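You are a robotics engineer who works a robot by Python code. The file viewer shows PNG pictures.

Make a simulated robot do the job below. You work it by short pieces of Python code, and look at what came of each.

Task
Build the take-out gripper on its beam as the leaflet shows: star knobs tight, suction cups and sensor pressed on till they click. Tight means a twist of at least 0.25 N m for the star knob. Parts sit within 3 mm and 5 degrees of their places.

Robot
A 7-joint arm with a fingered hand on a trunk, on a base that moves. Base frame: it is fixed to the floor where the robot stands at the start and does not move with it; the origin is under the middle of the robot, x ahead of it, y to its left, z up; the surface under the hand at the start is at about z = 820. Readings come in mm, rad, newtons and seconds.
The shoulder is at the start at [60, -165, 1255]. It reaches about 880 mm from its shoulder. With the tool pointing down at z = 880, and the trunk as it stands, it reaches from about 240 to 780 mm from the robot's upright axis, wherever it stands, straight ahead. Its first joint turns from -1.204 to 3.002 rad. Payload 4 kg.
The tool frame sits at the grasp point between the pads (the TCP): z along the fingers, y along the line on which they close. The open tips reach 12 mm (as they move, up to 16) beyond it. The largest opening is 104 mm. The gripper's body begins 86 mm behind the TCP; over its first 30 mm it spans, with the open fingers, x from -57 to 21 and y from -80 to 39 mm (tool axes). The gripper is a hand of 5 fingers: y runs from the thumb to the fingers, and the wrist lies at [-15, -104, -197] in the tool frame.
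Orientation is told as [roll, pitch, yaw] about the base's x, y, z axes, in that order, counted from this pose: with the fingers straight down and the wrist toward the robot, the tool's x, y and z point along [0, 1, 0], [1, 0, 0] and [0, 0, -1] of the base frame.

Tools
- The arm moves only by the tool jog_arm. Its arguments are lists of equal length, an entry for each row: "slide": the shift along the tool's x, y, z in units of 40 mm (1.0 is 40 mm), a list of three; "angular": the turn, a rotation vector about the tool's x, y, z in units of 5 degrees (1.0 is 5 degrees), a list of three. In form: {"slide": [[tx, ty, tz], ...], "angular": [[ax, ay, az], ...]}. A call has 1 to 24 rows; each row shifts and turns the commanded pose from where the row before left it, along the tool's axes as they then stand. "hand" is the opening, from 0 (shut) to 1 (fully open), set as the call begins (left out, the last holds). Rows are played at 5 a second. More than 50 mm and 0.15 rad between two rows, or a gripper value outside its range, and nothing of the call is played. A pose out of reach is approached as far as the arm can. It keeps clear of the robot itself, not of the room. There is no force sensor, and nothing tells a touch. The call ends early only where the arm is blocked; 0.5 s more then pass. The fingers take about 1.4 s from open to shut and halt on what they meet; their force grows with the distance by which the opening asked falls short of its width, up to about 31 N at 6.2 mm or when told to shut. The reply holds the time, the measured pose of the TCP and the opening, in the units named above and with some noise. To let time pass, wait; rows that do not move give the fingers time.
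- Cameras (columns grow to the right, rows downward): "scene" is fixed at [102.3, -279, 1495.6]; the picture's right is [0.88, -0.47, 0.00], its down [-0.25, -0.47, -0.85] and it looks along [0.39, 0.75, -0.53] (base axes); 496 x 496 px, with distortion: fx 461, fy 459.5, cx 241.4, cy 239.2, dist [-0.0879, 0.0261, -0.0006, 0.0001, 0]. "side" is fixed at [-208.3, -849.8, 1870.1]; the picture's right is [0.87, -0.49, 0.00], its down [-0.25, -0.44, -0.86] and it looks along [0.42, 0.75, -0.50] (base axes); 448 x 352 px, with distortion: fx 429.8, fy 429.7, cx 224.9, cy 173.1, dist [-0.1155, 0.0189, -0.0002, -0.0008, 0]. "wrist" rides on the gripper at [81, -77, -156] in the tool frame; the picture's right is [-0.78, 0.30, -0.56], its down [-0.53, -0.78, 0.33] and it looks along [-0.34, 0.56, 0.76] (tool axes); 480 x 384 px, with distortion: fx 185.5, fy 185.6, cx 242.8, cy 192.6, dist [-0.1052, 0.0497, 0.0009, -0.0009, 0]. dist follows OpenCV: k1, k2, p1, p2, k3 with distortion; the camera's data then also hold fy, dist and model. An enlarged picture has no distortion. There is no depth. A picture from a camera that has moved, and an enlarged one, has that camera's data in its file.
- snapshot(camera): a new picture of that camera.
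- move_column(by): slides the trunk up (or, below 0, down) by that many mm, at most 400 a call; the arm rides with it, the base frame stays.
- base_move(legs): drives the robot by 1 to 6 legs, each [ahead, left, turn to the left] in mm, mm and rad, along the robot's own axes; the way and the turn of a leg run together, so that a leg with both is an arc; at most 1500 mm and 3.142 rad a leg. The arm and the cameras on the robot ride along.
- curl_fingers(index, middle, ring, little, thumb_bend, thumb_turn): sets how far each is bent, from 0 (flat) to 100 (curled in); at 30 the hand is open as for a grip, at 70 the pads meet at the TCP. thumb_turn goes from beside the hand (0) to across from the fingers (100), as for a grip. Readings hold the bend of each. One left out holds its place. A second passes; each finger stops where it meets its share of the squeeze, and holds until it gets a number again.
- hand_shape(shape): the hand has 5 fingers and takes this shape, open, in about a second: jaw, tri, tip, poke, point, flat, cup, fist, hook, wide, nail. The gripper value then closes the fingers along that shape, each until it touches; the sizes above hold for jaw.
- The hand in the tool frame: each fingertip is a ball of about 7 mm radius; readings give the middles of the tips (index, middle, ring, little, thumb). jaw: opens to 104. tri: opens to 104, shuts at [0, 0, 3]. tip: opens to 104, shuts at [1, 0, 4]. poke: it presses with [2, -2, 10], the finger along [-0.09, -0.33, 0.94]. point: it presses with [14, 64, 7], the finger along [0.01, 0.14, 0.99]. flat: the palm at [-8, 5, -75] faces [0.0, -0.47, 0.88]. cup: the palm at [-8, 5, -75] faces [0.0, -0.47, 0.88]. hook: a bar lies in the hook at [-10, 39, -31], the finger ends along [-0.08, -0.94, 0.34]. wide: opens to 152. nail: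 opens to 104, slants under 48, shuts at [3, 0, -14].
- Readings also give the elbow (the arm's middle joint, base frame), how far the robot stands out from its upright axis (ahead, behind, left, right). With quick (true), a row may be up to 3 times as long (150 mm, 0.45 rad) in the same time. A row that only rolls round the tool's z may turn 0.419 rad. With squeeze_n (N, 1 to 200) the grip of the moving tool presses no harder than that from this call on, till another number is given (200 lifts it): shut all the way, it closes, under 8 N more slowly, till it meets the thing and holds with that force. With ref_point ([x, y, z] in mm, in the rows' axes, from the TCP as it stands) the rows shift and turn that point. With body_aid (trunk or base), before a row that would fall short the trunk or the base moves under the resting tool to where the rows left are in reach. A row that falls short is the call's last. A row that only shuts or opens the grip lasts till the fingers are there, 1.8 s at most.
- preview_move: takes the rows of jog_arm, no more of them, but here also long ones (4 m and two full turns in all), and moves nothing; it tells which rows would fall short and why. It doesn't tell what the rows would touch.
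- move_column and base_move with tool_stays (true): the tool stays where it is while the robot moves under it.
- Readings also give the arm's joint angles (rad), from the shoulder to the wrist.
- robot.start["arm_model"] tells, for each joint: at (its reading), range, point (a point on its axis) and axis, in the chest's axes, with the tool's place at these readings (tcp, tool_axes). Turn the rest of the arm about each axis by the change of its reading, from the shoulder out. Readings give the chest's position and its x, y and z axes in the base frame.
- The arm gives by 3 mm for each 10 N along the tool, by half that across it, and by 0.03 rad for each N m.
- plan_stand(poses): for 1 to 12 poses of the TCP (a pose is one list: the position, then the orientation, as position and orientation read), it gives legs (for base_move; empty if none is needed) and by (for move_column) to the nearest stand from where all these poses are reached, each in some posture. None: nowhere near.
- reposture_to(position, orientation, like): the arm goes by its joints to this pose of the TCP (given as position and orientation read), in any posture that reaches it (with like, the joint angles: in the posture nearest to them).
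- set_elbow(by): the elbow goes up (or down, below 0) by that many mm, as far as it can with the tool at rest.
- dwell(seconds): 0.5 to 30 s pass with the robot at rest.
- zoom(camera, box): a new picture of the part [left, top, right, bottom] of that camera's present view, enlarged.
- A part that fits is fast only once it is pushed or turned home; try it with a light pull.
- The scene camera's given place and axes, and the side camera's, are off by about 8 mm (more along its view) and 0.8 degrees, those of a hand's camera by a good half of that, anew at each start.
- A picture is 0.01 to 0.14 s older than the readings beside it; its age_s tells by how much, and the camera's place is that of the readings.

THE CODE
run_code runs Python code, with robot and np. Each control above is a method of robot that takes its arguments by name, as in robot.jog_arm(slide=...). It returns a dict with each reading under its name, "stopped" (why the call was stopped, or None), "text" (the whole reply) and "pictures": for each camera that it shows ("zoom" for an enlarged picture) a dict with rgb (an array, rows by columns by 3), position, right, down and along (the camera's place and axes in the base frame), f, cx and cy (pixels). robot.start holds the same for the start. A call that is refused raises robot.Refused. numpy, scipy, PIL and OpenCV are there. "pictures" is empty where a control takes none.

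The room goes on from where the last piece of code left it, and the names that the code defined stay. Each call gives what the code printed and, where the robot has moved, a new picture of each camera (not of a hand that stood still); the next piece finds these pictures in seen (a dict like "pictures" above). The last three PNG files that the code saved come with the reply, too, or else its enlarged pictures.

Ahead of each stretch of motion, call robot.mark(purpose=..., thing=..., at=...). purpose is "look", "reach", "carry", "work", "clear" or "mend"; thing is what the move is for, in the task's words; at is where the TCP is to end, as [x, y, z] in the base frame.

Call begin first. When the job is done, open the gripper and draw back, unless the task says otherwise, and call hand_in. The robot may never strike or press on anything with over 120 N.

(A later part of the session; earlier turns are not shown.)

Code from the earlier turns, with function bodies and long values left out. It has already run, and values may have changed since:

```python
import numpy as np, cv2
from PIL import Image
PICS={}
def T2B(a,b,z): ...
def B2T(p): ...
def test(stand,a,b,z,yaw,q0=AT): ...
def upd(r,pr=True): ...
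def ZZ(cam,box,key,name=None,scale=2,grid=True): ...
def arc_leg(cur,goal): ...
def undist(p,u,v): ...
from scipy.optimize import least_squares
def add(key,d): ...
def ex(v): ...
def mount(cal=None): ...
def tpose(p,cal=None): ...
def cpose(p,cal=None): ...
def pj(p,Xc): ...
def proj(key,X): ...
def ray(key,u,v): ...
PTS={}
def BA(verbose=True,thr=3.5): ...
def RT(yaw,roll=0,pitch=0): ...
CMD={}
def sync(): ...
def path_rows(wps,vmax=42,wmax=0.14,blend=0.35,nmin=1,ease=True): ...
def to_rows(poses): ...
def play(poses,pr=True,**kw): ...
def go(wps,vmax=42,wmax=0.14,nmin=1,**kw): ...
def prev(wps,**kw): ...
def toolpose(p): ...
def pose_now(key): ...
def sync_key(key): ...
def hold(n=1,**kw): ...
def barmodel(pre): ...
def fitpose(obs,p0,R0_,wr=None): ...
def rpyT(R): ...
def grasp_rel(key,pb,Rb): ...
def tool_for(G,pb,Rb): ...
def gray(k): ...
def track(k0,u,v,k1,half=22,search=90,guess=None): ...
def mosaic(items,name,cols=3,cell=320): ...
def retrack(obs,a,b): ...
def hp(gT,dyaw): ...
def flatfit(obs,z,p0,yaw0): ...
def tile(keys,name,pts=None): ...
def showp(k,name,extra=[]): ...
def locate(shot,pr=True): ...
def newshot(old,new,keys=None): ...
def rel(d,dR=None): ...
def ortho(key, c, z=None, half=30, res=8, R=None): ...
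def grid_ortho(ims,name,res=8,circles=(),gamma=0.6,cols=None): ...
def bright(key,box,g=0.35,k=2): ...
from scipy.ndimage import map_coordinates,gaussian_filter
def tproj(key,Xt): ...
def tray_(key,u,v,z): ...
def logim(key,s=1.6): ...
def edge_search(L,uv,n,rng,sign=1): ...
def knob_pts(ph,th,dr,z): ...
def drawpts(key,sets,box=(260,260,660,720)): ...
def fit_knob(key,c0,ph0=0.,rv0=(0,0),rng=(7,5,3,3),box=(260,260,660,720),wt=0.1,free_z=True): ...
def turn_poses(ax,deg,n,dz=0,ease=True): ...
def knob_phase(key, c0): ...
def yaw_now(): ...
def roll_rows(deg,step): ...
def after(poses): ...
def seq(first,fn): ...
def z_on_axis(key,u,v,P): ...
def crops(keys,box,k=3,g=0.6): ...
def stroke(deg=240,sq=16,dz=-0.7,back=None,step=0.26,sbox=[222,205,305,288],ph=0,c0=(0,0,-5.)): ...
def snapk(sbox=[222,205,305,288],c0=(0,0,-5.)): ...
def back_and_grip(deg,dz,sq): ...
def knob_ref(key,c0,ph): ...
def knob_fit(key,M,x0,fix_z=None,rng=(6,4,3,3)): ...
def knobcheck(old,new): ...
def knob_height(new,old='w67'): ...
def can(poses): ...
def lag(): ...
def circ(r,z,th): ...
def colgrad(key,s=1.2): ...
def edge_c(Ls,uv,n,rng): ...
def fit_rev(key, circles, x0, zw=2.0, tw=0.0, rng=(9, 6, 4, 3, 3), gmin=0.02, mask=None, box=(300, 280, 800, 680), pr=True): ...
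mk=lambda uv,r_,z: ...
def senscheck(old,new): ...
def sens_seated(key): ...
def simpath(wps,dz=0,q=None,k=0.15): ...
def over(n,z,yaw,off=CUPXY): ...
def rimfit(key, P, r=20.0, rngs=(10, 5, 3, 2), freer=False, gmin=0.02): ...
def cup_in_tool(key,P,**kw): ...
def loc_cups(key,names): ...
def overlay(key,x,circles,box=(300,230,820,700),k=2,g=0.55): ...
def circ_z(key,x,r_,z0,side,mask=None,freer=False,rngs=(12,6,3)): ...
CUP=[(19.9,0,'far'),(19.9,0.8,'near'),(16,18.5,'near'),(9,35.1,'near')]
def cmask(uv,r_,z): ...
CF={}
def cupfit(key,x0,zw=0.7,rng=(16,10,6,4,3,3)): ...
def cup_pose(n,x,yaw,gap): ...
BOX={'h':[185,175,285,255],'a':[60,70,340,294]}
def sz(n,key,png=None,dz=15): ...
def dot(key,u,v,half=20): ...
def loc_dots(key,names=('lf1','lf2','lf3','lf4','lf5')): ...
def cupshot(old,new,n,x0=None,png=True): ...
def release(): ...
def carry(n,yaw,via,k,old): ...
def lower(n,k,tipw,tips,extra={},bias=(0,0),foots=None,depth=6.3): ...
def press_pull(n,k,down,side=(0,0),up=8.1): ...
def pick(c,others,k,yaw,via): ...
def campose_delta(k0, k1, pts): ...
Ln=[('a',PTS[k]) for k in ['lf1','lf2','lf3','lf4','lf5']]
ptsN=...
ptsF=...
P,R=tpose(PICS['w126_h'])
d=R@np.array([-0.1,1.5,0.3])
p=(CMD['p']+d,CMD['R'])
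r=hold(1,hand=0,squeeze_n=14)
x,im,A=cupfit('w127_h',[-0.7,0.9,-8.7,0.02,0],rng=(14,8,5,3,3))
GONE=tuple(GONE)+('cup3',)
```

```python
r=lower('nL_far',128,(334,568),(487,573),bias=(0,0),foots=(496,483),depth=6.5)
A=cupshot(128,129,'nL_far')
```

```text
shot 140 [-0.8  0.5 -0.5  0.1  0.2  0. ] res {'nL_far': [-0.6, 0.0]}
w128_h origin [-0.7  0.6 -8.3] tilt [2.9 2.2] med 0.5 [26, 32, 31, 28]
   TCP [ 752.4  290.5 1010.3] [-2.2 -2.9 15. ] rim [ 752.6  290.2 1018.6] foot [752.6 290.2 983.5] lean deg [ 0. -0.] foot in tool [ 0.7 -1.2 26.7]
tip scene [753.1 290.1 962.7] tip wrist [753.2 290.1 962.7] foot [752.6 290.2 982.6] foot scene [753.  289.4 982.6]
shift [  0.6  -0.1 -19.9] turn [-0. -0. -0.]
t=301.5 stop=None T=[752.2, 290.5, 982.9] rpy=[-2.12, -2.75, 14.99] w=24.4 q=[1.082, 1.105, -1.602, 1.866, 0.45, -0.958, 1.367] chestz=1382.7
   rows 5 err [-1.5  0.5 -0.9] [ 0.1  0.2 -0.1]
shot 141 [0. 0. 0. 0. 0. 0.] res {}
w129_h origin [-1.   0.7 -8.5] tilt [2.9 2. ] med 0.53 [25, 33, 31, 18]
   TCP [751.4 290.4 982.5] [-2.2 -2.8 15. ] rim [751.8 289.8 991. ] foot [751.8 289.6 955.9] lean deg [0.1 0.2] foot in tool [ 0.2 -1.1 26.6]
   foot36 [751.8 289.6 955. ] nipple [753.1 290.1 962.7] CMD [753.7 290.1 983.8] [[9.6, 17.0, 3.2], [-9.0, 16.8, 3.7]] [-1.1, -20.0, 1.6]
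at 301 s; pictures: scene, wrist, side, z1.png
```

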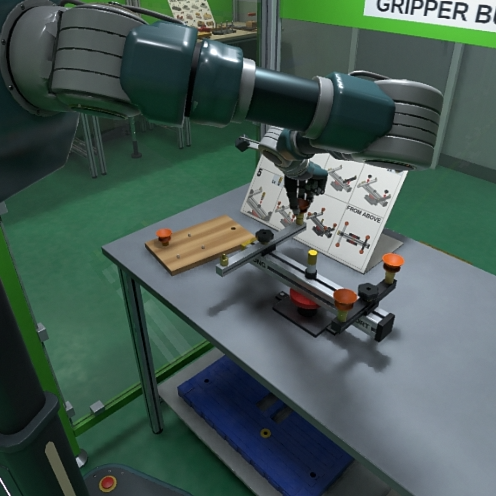

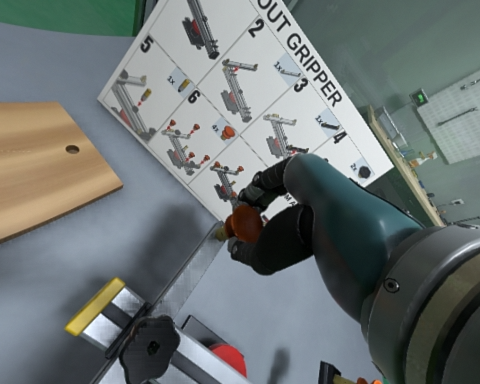

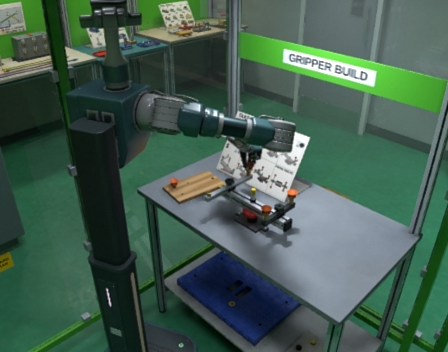

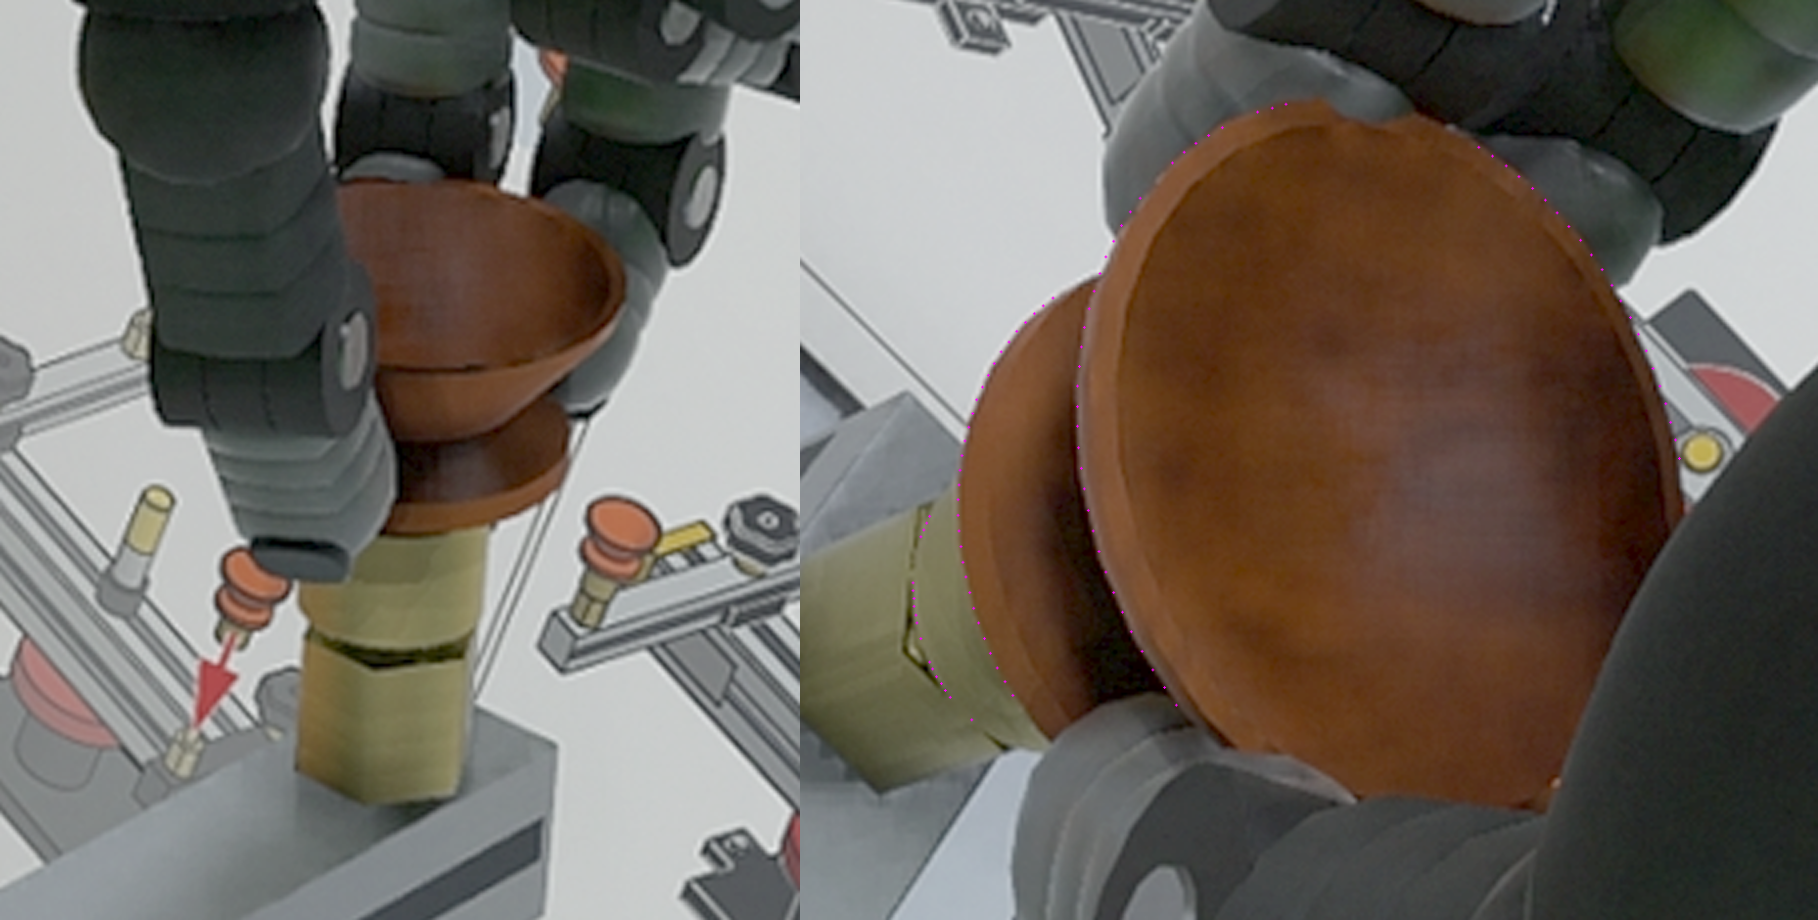

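```python
A=press_pull('nL_far',129,9.0,(0.4,0.2),up=8.6)
```

```text
t=302.4 stop=None T=[752.5, 288.6, 980.7] rpy=[-2.23, -3.38, 14.99] w=24.7 q=[1.07, 1.098, -1.6, 1.852, 0.435, -0.948, 1.375] chestz=1383.1
   rows 4 err [-1.6 -1.7  5.9] [ 0.1 -0.4 -0.1]
shot 142 [0. 0. 0. 0. 0. 0.] res {}
w130_h origin [-1.2  0.2 -9. ] tilt [3.  1.9] med 0.51 [25, 35, 32, 16]
   TCP [752.6 289.4 980.6] [-2.2 -3.4 15. ] rim [752.5 288.5 989.6] foot [752.7 288.4 954.5] lean deg [-0.4  0.2] foot in tool [-0.1 -1.7 26. ]
   foot36 [752.7 288.3 953.6] nipple [753.1 290.1 962.7] CMD [754.1 290.3 974.8] [[8.7, 15.4, 3.2], [-9.7, 15.9, 3.9]] [-1.2, -21.3, 2.4]
t=303.8 stop=None T=[751.4, 289.9, 982.3] rpy=[-2.35, -3.04, 14.99] w=23.1 q=[1.11, 1.105, -1.639, 1.871, 0.443, -0.956, 1.388] chestz=1380.5
   rows 3 err [-2.7 -0.3 -1.1] [-0.1 -0.1 -0.1]
shot 143 [0. 0. 0. 0. 0. 0.] res {}
w131_h origin [-1.2  0.6 -7.9] tilt [2.6 2. ] med 0.49 [27, 35, 32, 16]
   TCP [751.8 289.9 982.3] [-2.3 -3.  15. ] rim [752.3 289.1 990.2] foot [752.6 289.  955.1] lean deg [-0.5  0.2] foot in tool [ 0.  -1.  27.2]
   foot36 [752.6 289.  954.2] nipple [753.1 290.1 962.7] CMD [754.1 290.3 983.4] [[8.7, 15.7, 3.4], [-9.1, 17.0, 4.7]] [-1.1, -20.2, 1.5]
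at 304 s; pictures: scene, wrist, side, z2.png, z1.png
```

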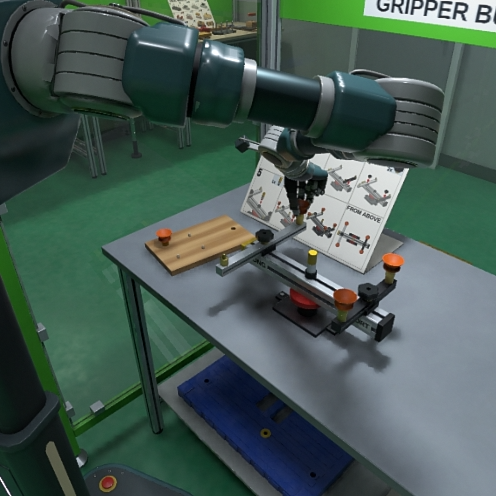

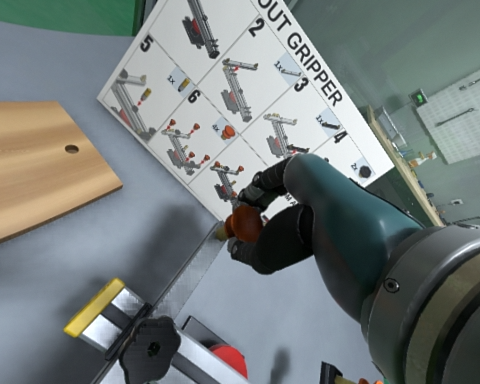

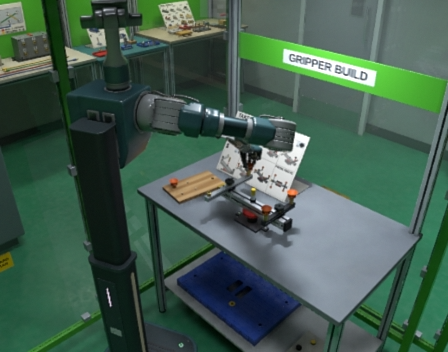

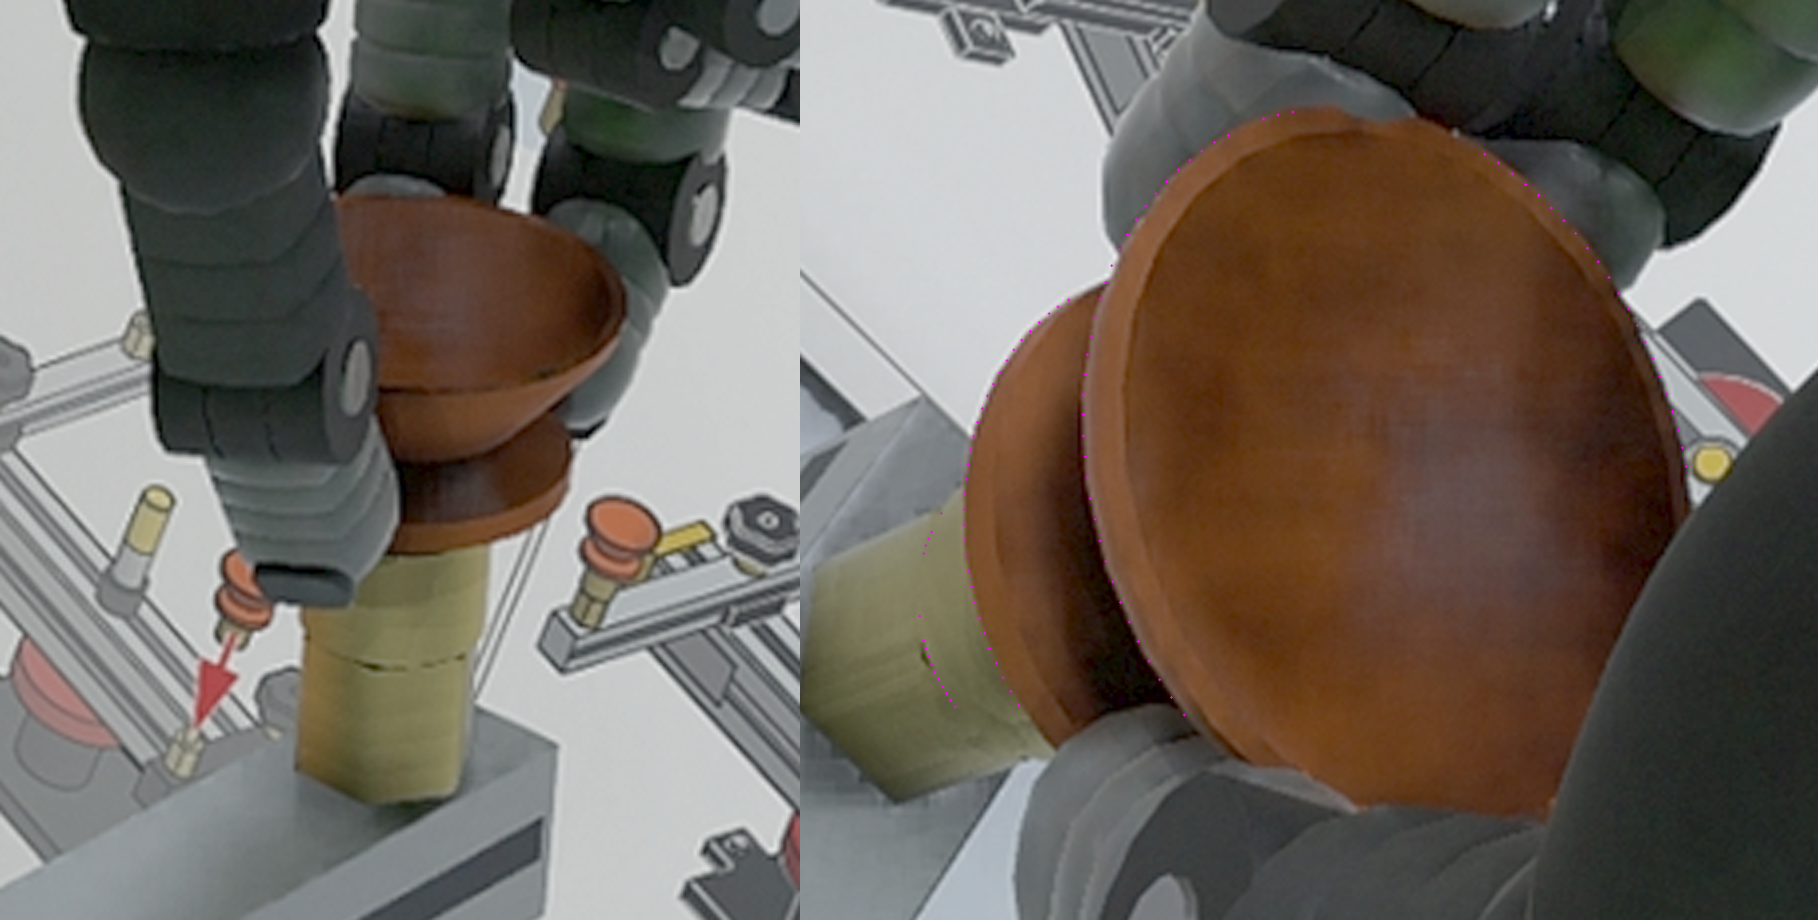

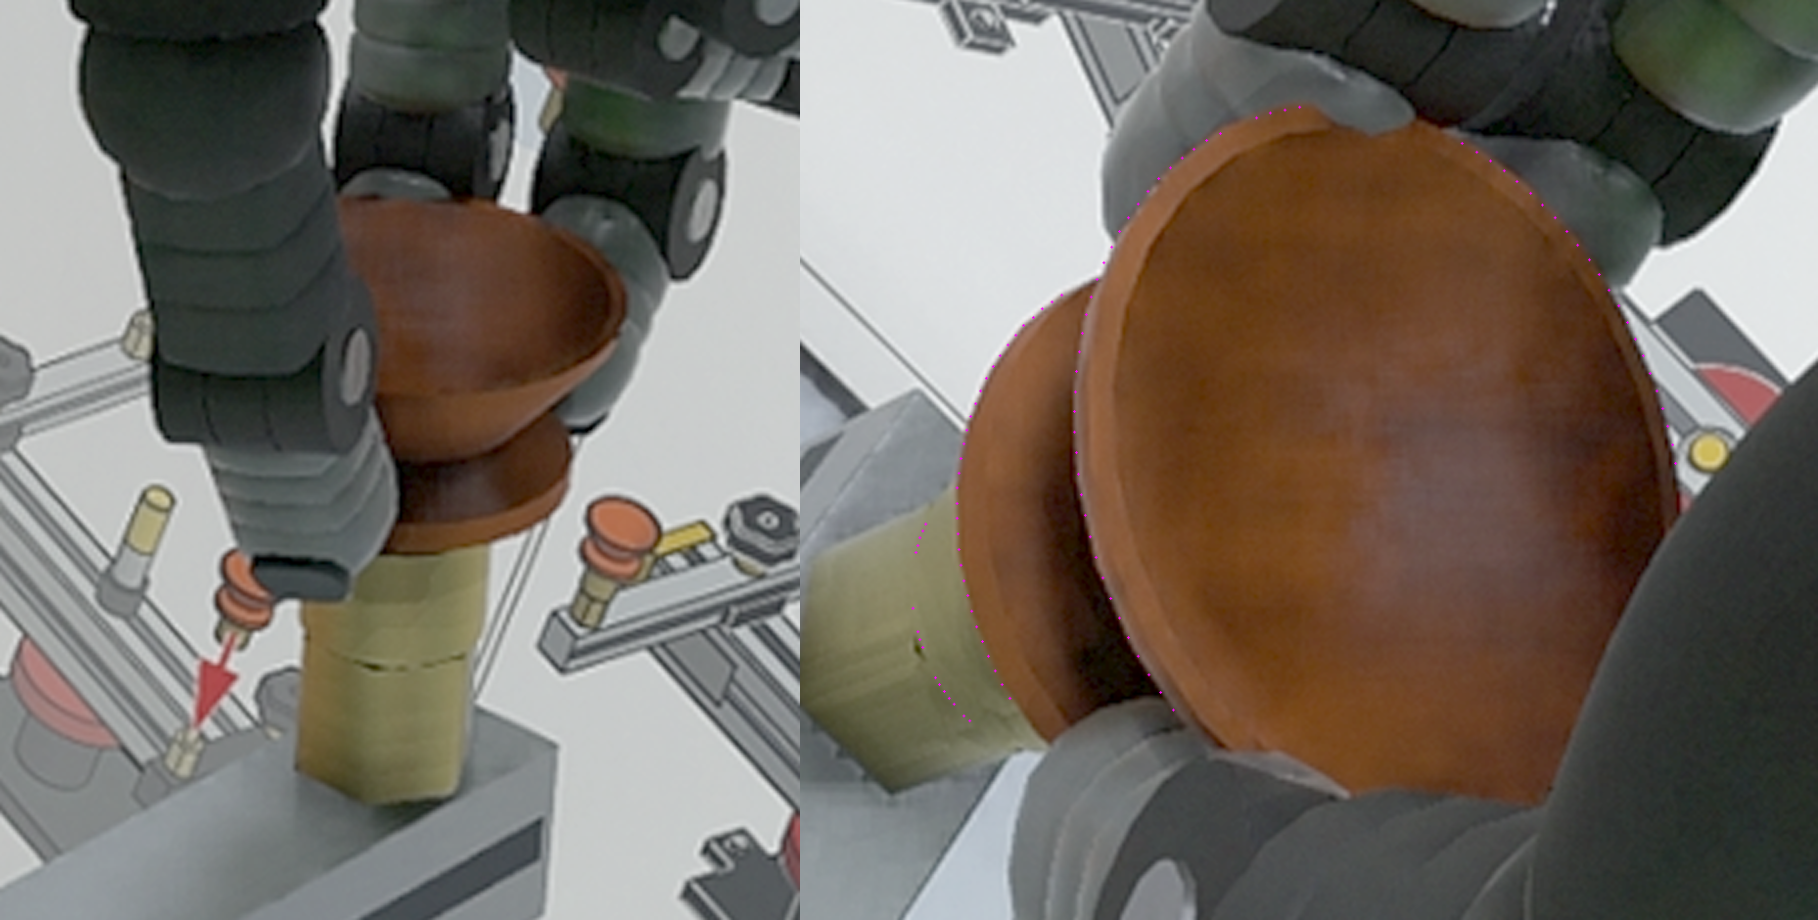

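```python
r=release()
ZZ('wrist',BOX['h'],'w132_h');ZZ('wrist',BOX['a'],'w132_a')
x,im=fit_rev('w132_h',CUP,CF['w131_h']+[0,0,1,0,0],mask=cmask,zw=0.05,rng=(16,10,6,4,3,3),box=(300,230,820,700));print('spring',x[:3]-CF['w131_h'][:3])
if r['gripper_width']>50 and x[2]-CF['w131_h'][2]>0.2:
    P,R=tpose(PICS['w132_h']);CMD['p']=PTS['nL_far']+[0,0,27.3]-R@x[:3];CMD['R']=R.copy();print(B2T(CMD['p']))
    r=pick('cup1',[],133,42,[(T2B(690,385,1018),RT(26),46)])
    sz('nL_far','s135','z2.png')
```

```text
t=306.1 stop=None T=[751.1, 290.6, 982.5] rpy=[-2.23, -3.04, 14.99] w=57.3 q=[1.112, 1.107, -1.639, 1.871, 0.45, -0.953, 1.384] chestz=1380.9
   rows 1 err [-3.   0.4 -0.9] [ 0.  -0.1 -0.1]
w132_h origin [-1.7  1.4 -6.5] tilt [2.6 1.9] med 0.48 [28, 31, 32, 15]
spring [-0.5  0.8  1.4]
[751.7 291.3 983.4]
13 [[752.0, 291.0, 997.0], [748.0, 296.0, 1020.0], [733.0, 320.0, 1026.0], [709.0, 356.0, 1022.0], [687.0, 389.0, 1014.0], [666.0, 420.0, 1002.0], [646.0, 449.0, 989.0], [625.0, 479.0, 976.0], [605.0, 509.0, 962.0], [584.0, 539.0, 949.0], [569.0, 561.0, 933.0], [564.0, 567.0, 913.0], [564.0, 567.0, 902.0]]
t=309.1 stop=None T=[564.4, 567.4, 903.1] rpy=[0.11, 0.0, 41.98] w=57.3 q=[0.995, 0.405, -1.738, 1.695, 0.304, -1.073, 1.393] chestz=1379.7
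   rows 13 err [-0.   0.   1.1] [ 0.1  0.1 -0. ]
elbow [ 564.7  192.3 1203.3]
shot 145 [ 2.   2.   1.   0.2 -0.2  0. ] res {'cup1': [2.7, -3.4]}
(array([566.6, 569.2, 903.4]), array([ 0.1,  0. , 42. ])) cup in tool [ 0.9 -3.3 33.5] [563.5 567.6 869.9] 0.6724542278036127 42
t=310.2 stop=None T=[558.9, 564.1, 863.0] rpy=[0.11, 0.0, 41.98] w=57.3 q=[0.918, 0.38, -1.747, 1.604, 0.223, -1.011, 1.414] chestz=1379.9
   rows 4 err [-0.8 -1.4  1.6] [ 0.1  0.1 -0. ]
shot 146 [ 0.9  1.6  0.9 -0.   0.   0. ] res {'cup1': [1.4, -2.4]}
(array([560.6, 565.3, 864. ]), array([ 0.1, -0. , 42. ])) cup in tool [-2.   3.2 -5.9] [564.3 566.  869.9] 0.4703860086904561 74 elbow [ 549.7  193.2 1182.3]
stop before grip
at 310 s; pictures: scene, wrist, side, z1.png, z2.png
```

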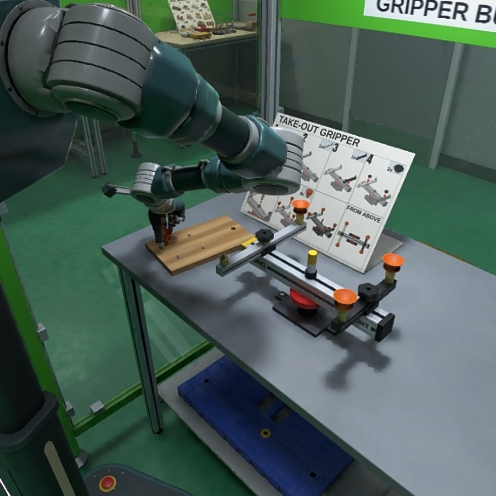

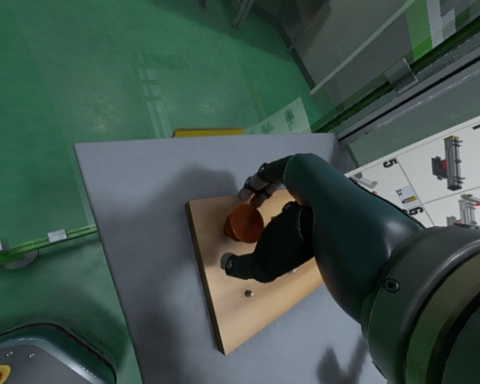

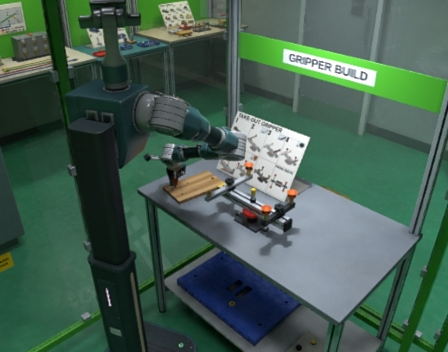

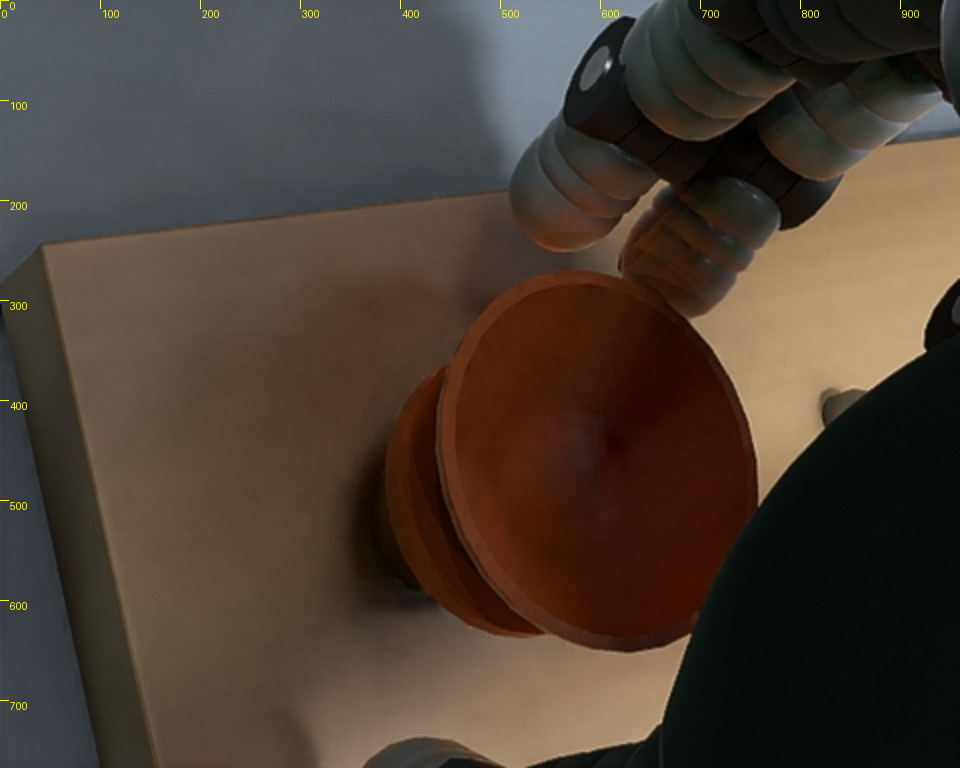

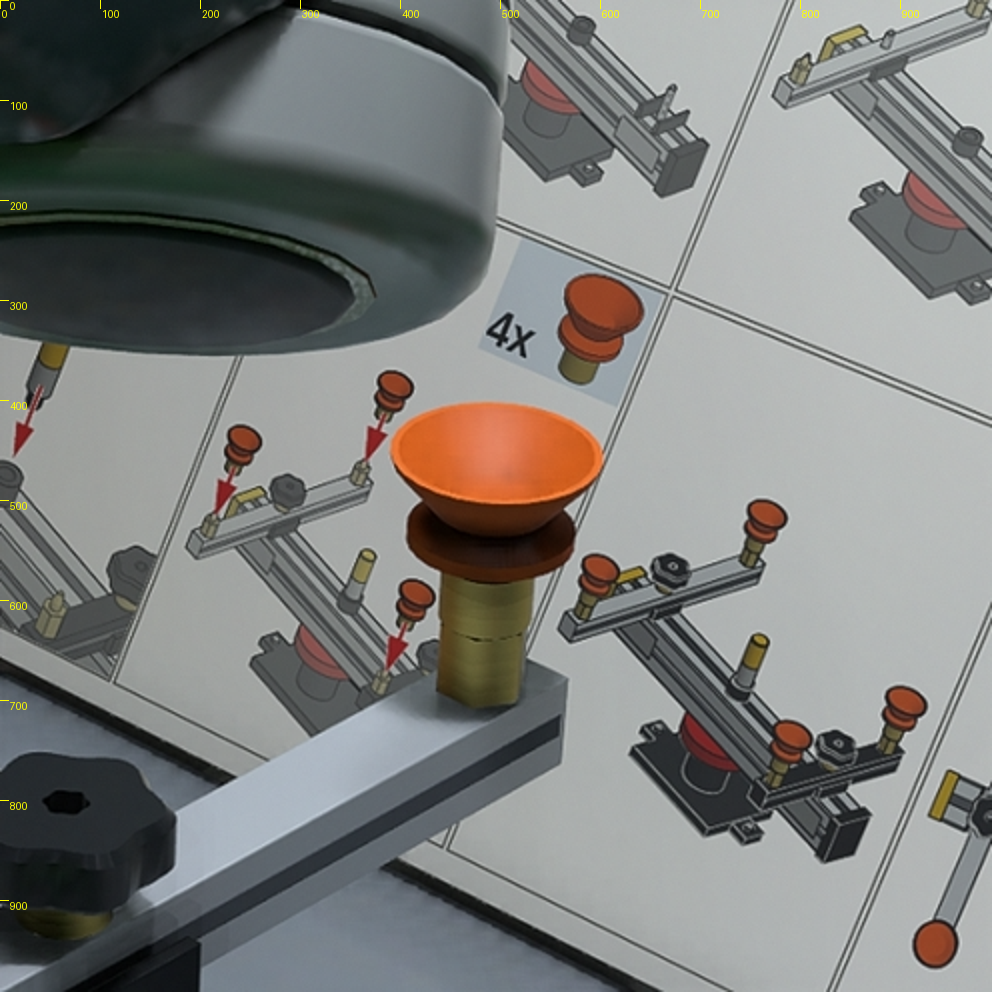

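```python
m2=lambda uv,r_,z:(~((uv[:,0]>690)&(uv[:,1]>490))) if z<5 else ((uv[:,0]<520)&(uv[:,1]>375) if z<25 else (uv[:,0]<425)&(uv[:,1]>490))
for k,x0 in [('w108_h',[-0.9,1.3,-8.9]),('w117_h',[0.3,-0.6,-10.2]),('w126_h',[-0.7,3.6,-8.1]),('w134_h',[-1,2.2,-7.5])]:
    x,im=fit_rev(k,CUP[:3],np.r_[x0,0,0],mask=m2,zw=0.02,tw=3000,rng=(8,5,3,3),box=(300,230,820,700))
Image.fromarray(im).save('z1.png')
```

```text
w108_h origin [-0.9  1.5 -9.1] tilt [-0. -0.] med 0.52 [42, 45, 42]
w117_h origin [  0.6  -0.8 -11. ] tilt [-0. -0.] med 0.51 [39, 43, 47]
w126_h origin [-0.1  3.1 -8.9] tilt [-0. -0.] med 0.54 [42, 43, 42]
w134_h origin [-0.7  1.9 -8.1] tilt [-0. -0.] med 0.52 [43, 45, 45]
at 310 s; pictures: z1.png
```

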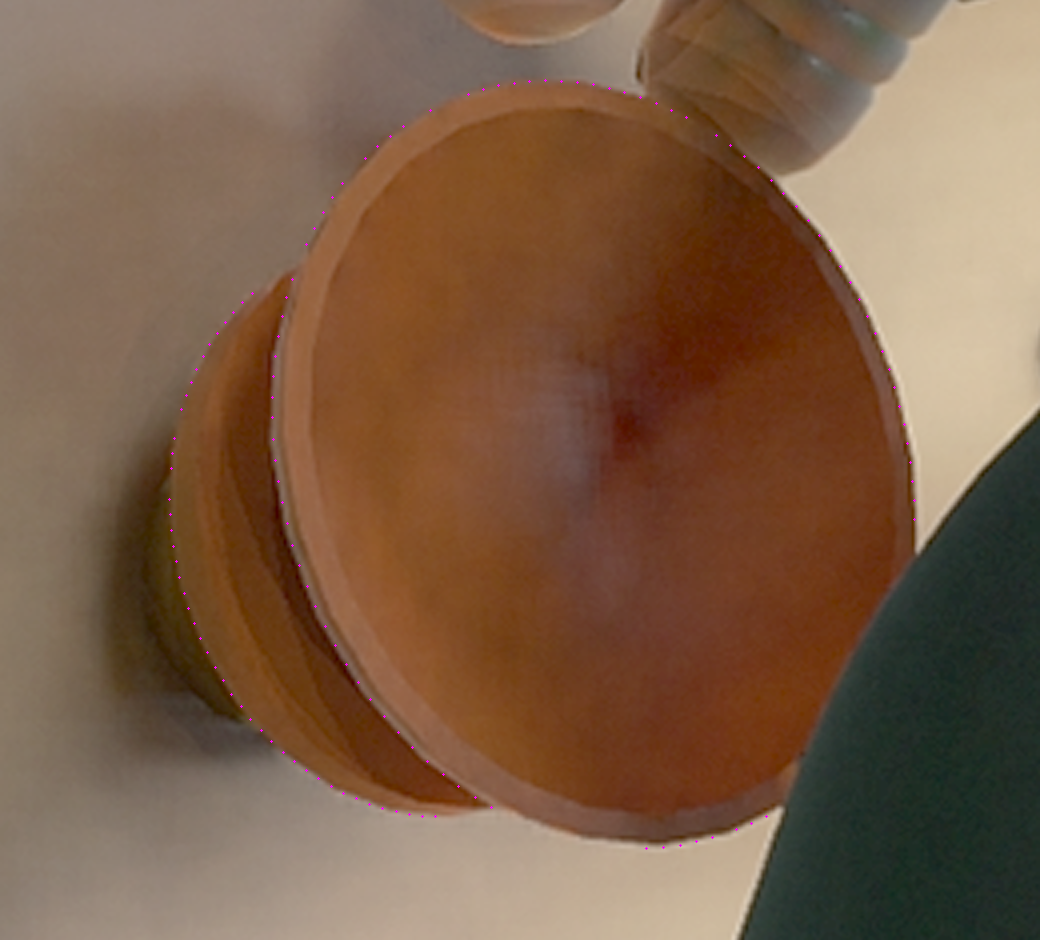

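```python
r=hold(1,hand=0,squeeze_n=14);print(r['fingertips'])
ZZ('wrist',[185,175,285,255],'w135_h');x,im,A=cupfit('w135_h',[-0.7,0.9,-8.7,0.02,0],rng=(14,8,5,3,3));Image.fromarray(im).save('z1.png')
GONE=tuple(GONE)+('cup1',)
if 22<r['gripper_width']<29 and np.linalg.norm(x[3:5])<0.08:
    A=carry('nL_near',54,[(T2B(545,420,1005),RT(48),44)],136,135)
```

```text
t=312.5 stop=None T=[558.7, 564.6, 863.3] rpy=[0.11, -0.11, 41.98] w=23.9 q=[0.918, 0.382, -1.747, 1.604, 0.222, -1.011, 1.414] chestz=1379.9
   rows 1 err [-1.  -0.9  1.9] [ 0.2 -0.  -0. ]
[[9.0, 17.4, 4.5], [-9.2, 18.3, 3.9], [-25.5, -7.0, -60.4], [-36.1, -7.2, -66.1], [-0.2, -18.9, 2.1]]
w135_h origin [-1.5  1.4 -8.2] tilt [2.3 0.1] med 0.49 [24, 32, 29, 25]
   TCP [559.2 564.4 863.5] [ 0.1 -0.1 42. ] rim [561.3 564.2 871.7] foot [560.2 563.4 836.7] lean deg [1.7 1.4] foot in tool [-1.5 -0.  26.8]
12 [[559.0, 564.0, 870.0], [559.0, 564.0, 886.0], [559.0, 561.0, 913.0], [557.0, 538.0, 938.0], [553.0, 502.0, 959.0], [549.0, 465.0, 979.0], [546.0, 429.0, 998.0], [540.0, 392.0, 1009.0], [534.0, 355.0, 1016.0], [528.0, 320.0, 1021.0], [524.0, 295.0, 1017.0], [523.0, 288.0, 1010.0]]
t=315.3 stop=None T=[523.3, 288.3, 1007.1] rpy=[-2.06, -2.58, 53.84] w=23.7 q=[1.009, 1.417, -1.829, 2.456, 0.147, -0.745, 1.107] chestz=1382.1
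   rows 12 err [ 0.7  0.3 -3.1] [-0.2  0.3 -0.2]
[ 464.   -94.6 1339.1] [[9.0, 17.4, 4.5], [-9.9, 17.9, 4.8], [-25.0, -4.0, -65.8], [-37.7, -4.9, -70.6], [-0.2, -18.9, 2.1]]
shot 148 [0. 0. 0. 0. 0. 0.] res {}
w136_h origin [-1.7  1.2 -8.3] tilt [2.6 0.2] med 0.49 [25, 32, 29, 30]
   TCP [ 522.7  287.9 1007.1] [-2.1 -2.6 53.9] rim [ 524.2  287.7 1015.5] foot [525.2 287.  980.4] lean deg [-1.6  1.1] foot in tool [-1.6 -0.4 26.8]
tip px [344.8 560.9] [503.4 572.1] foot px [514.3 486.1]
at 315 s; pictures: scene, wrist, side, z1.png, z2.png, z3.png
```

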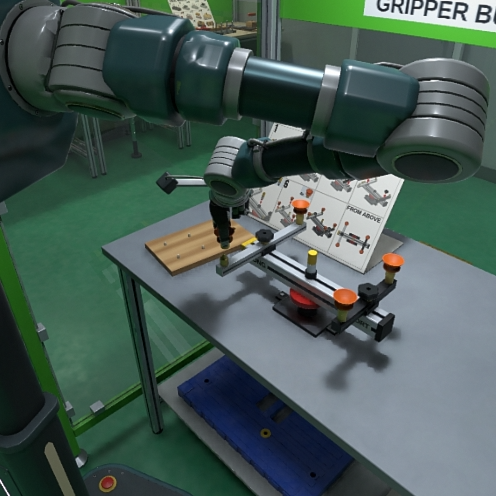

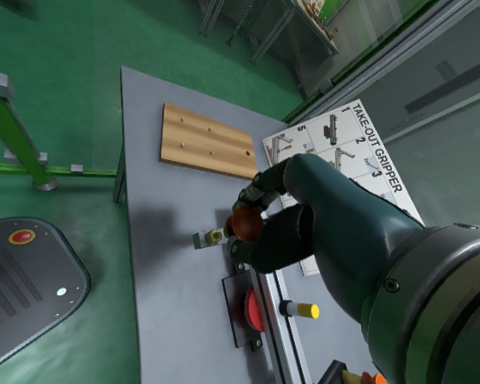

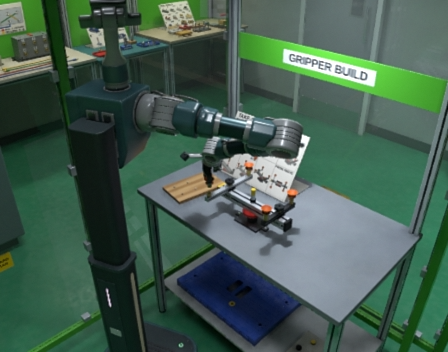

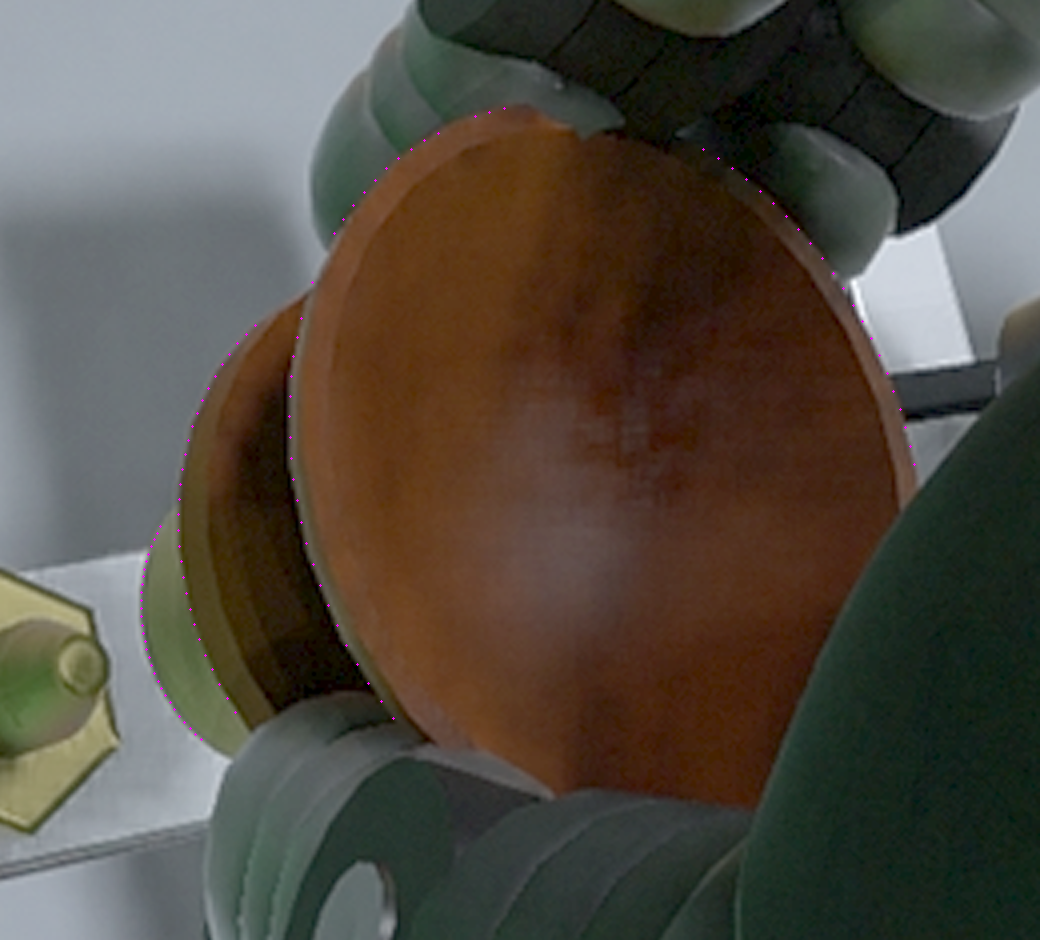

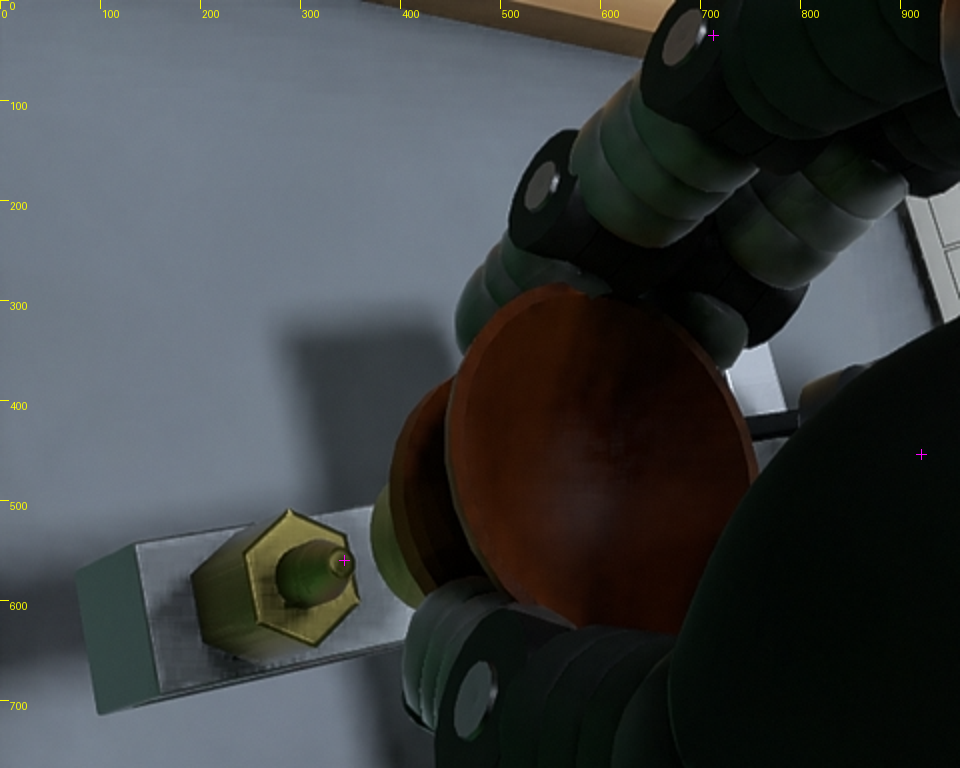

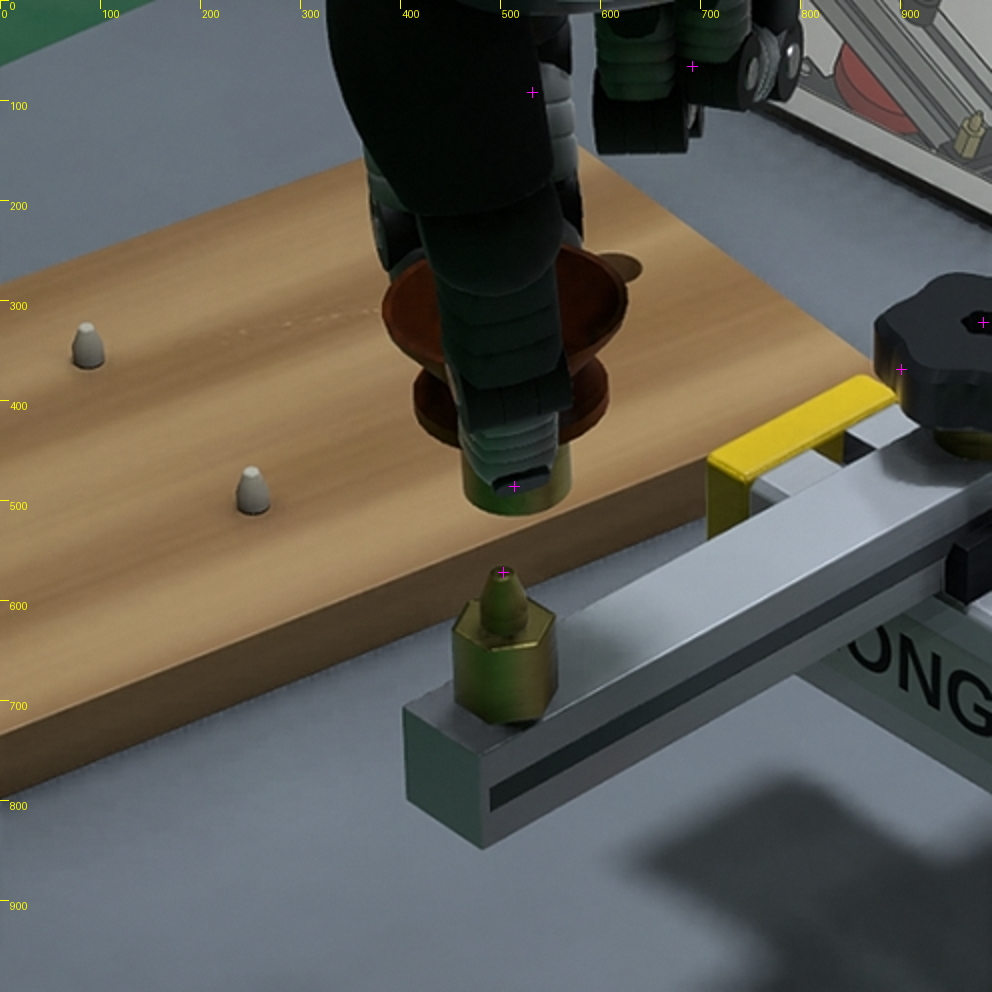

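```python
r=lower('nL_near',136,(340,563),(503,571),bias=(0.4,-0.3),foots=(517,485),depth=6.0)
A=cupshot(136,137,'nL_near')
```

```text
shot 148 [ 0.5  0.4  0.4  0.1 -0.1 -0. ] res {'nL_near': [0.3, -0.2]}
w136_h origin [-1.7  1.2 -8.3] tilt [2.6 0.2] med 0.49 [25, 32, 29, 30]
   TCP [ 523.3  288.1 1007.5] [-2.1 -2.6 53.9] rim [ 524.8  288.  1015.9] foot [525.8 287.3 980.8] lean deg [-1.6  1.1] foot in tool [-1.5 -0.4 26.8]
tip scene [523.4 288.4 962.7] tip wrist [523.3 288.4 962.7] foot [525.8 287.3 979.9] foot scene [525.4 286.5 979.9]
shift [ -1.3   0.3 -17.2] turn [1.1 1.6 0. ]
t=316.6 stop=None T=[522.2, 287.6, 987.3] rpy=[0.0, -2.69, 53.96] w=23.7 q=[0.962, 1.396, -1.836, 2.396, 0.087, -0.681, 1.162] chestz=1382.1
   rows 4 err [ 0.9 -0.7  0.2] [0.  0.3 0. ]
shot 149 [0. 0. 0. 0. 0. 0.] res {}
w137_h origin [-1.6  1.  -8.6] tilt [2.8 0.8] med 0.54 [25, 32, 29, 27]
   TCP [521.7 287.6 987.2] [-0.  -2.7 53.9] rim [523.3 287.1 995.8] foot [522.9 287.3 960.7] lean deg [ 0.7 -0.4] foot in tool [-1.1 -0.7 26.5]
   foot36 [522.9 287.4 959.8] nipple [523.4 288.4 962.7] CMD [521.2 288.3 987.1] [[9.0, 17.4, 4.5], [-9.0, 17.7, 3.5]] [-0.2, -18.9, 2.1]
at 317 s; pictures: scene, wrist, side, z1.png
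```

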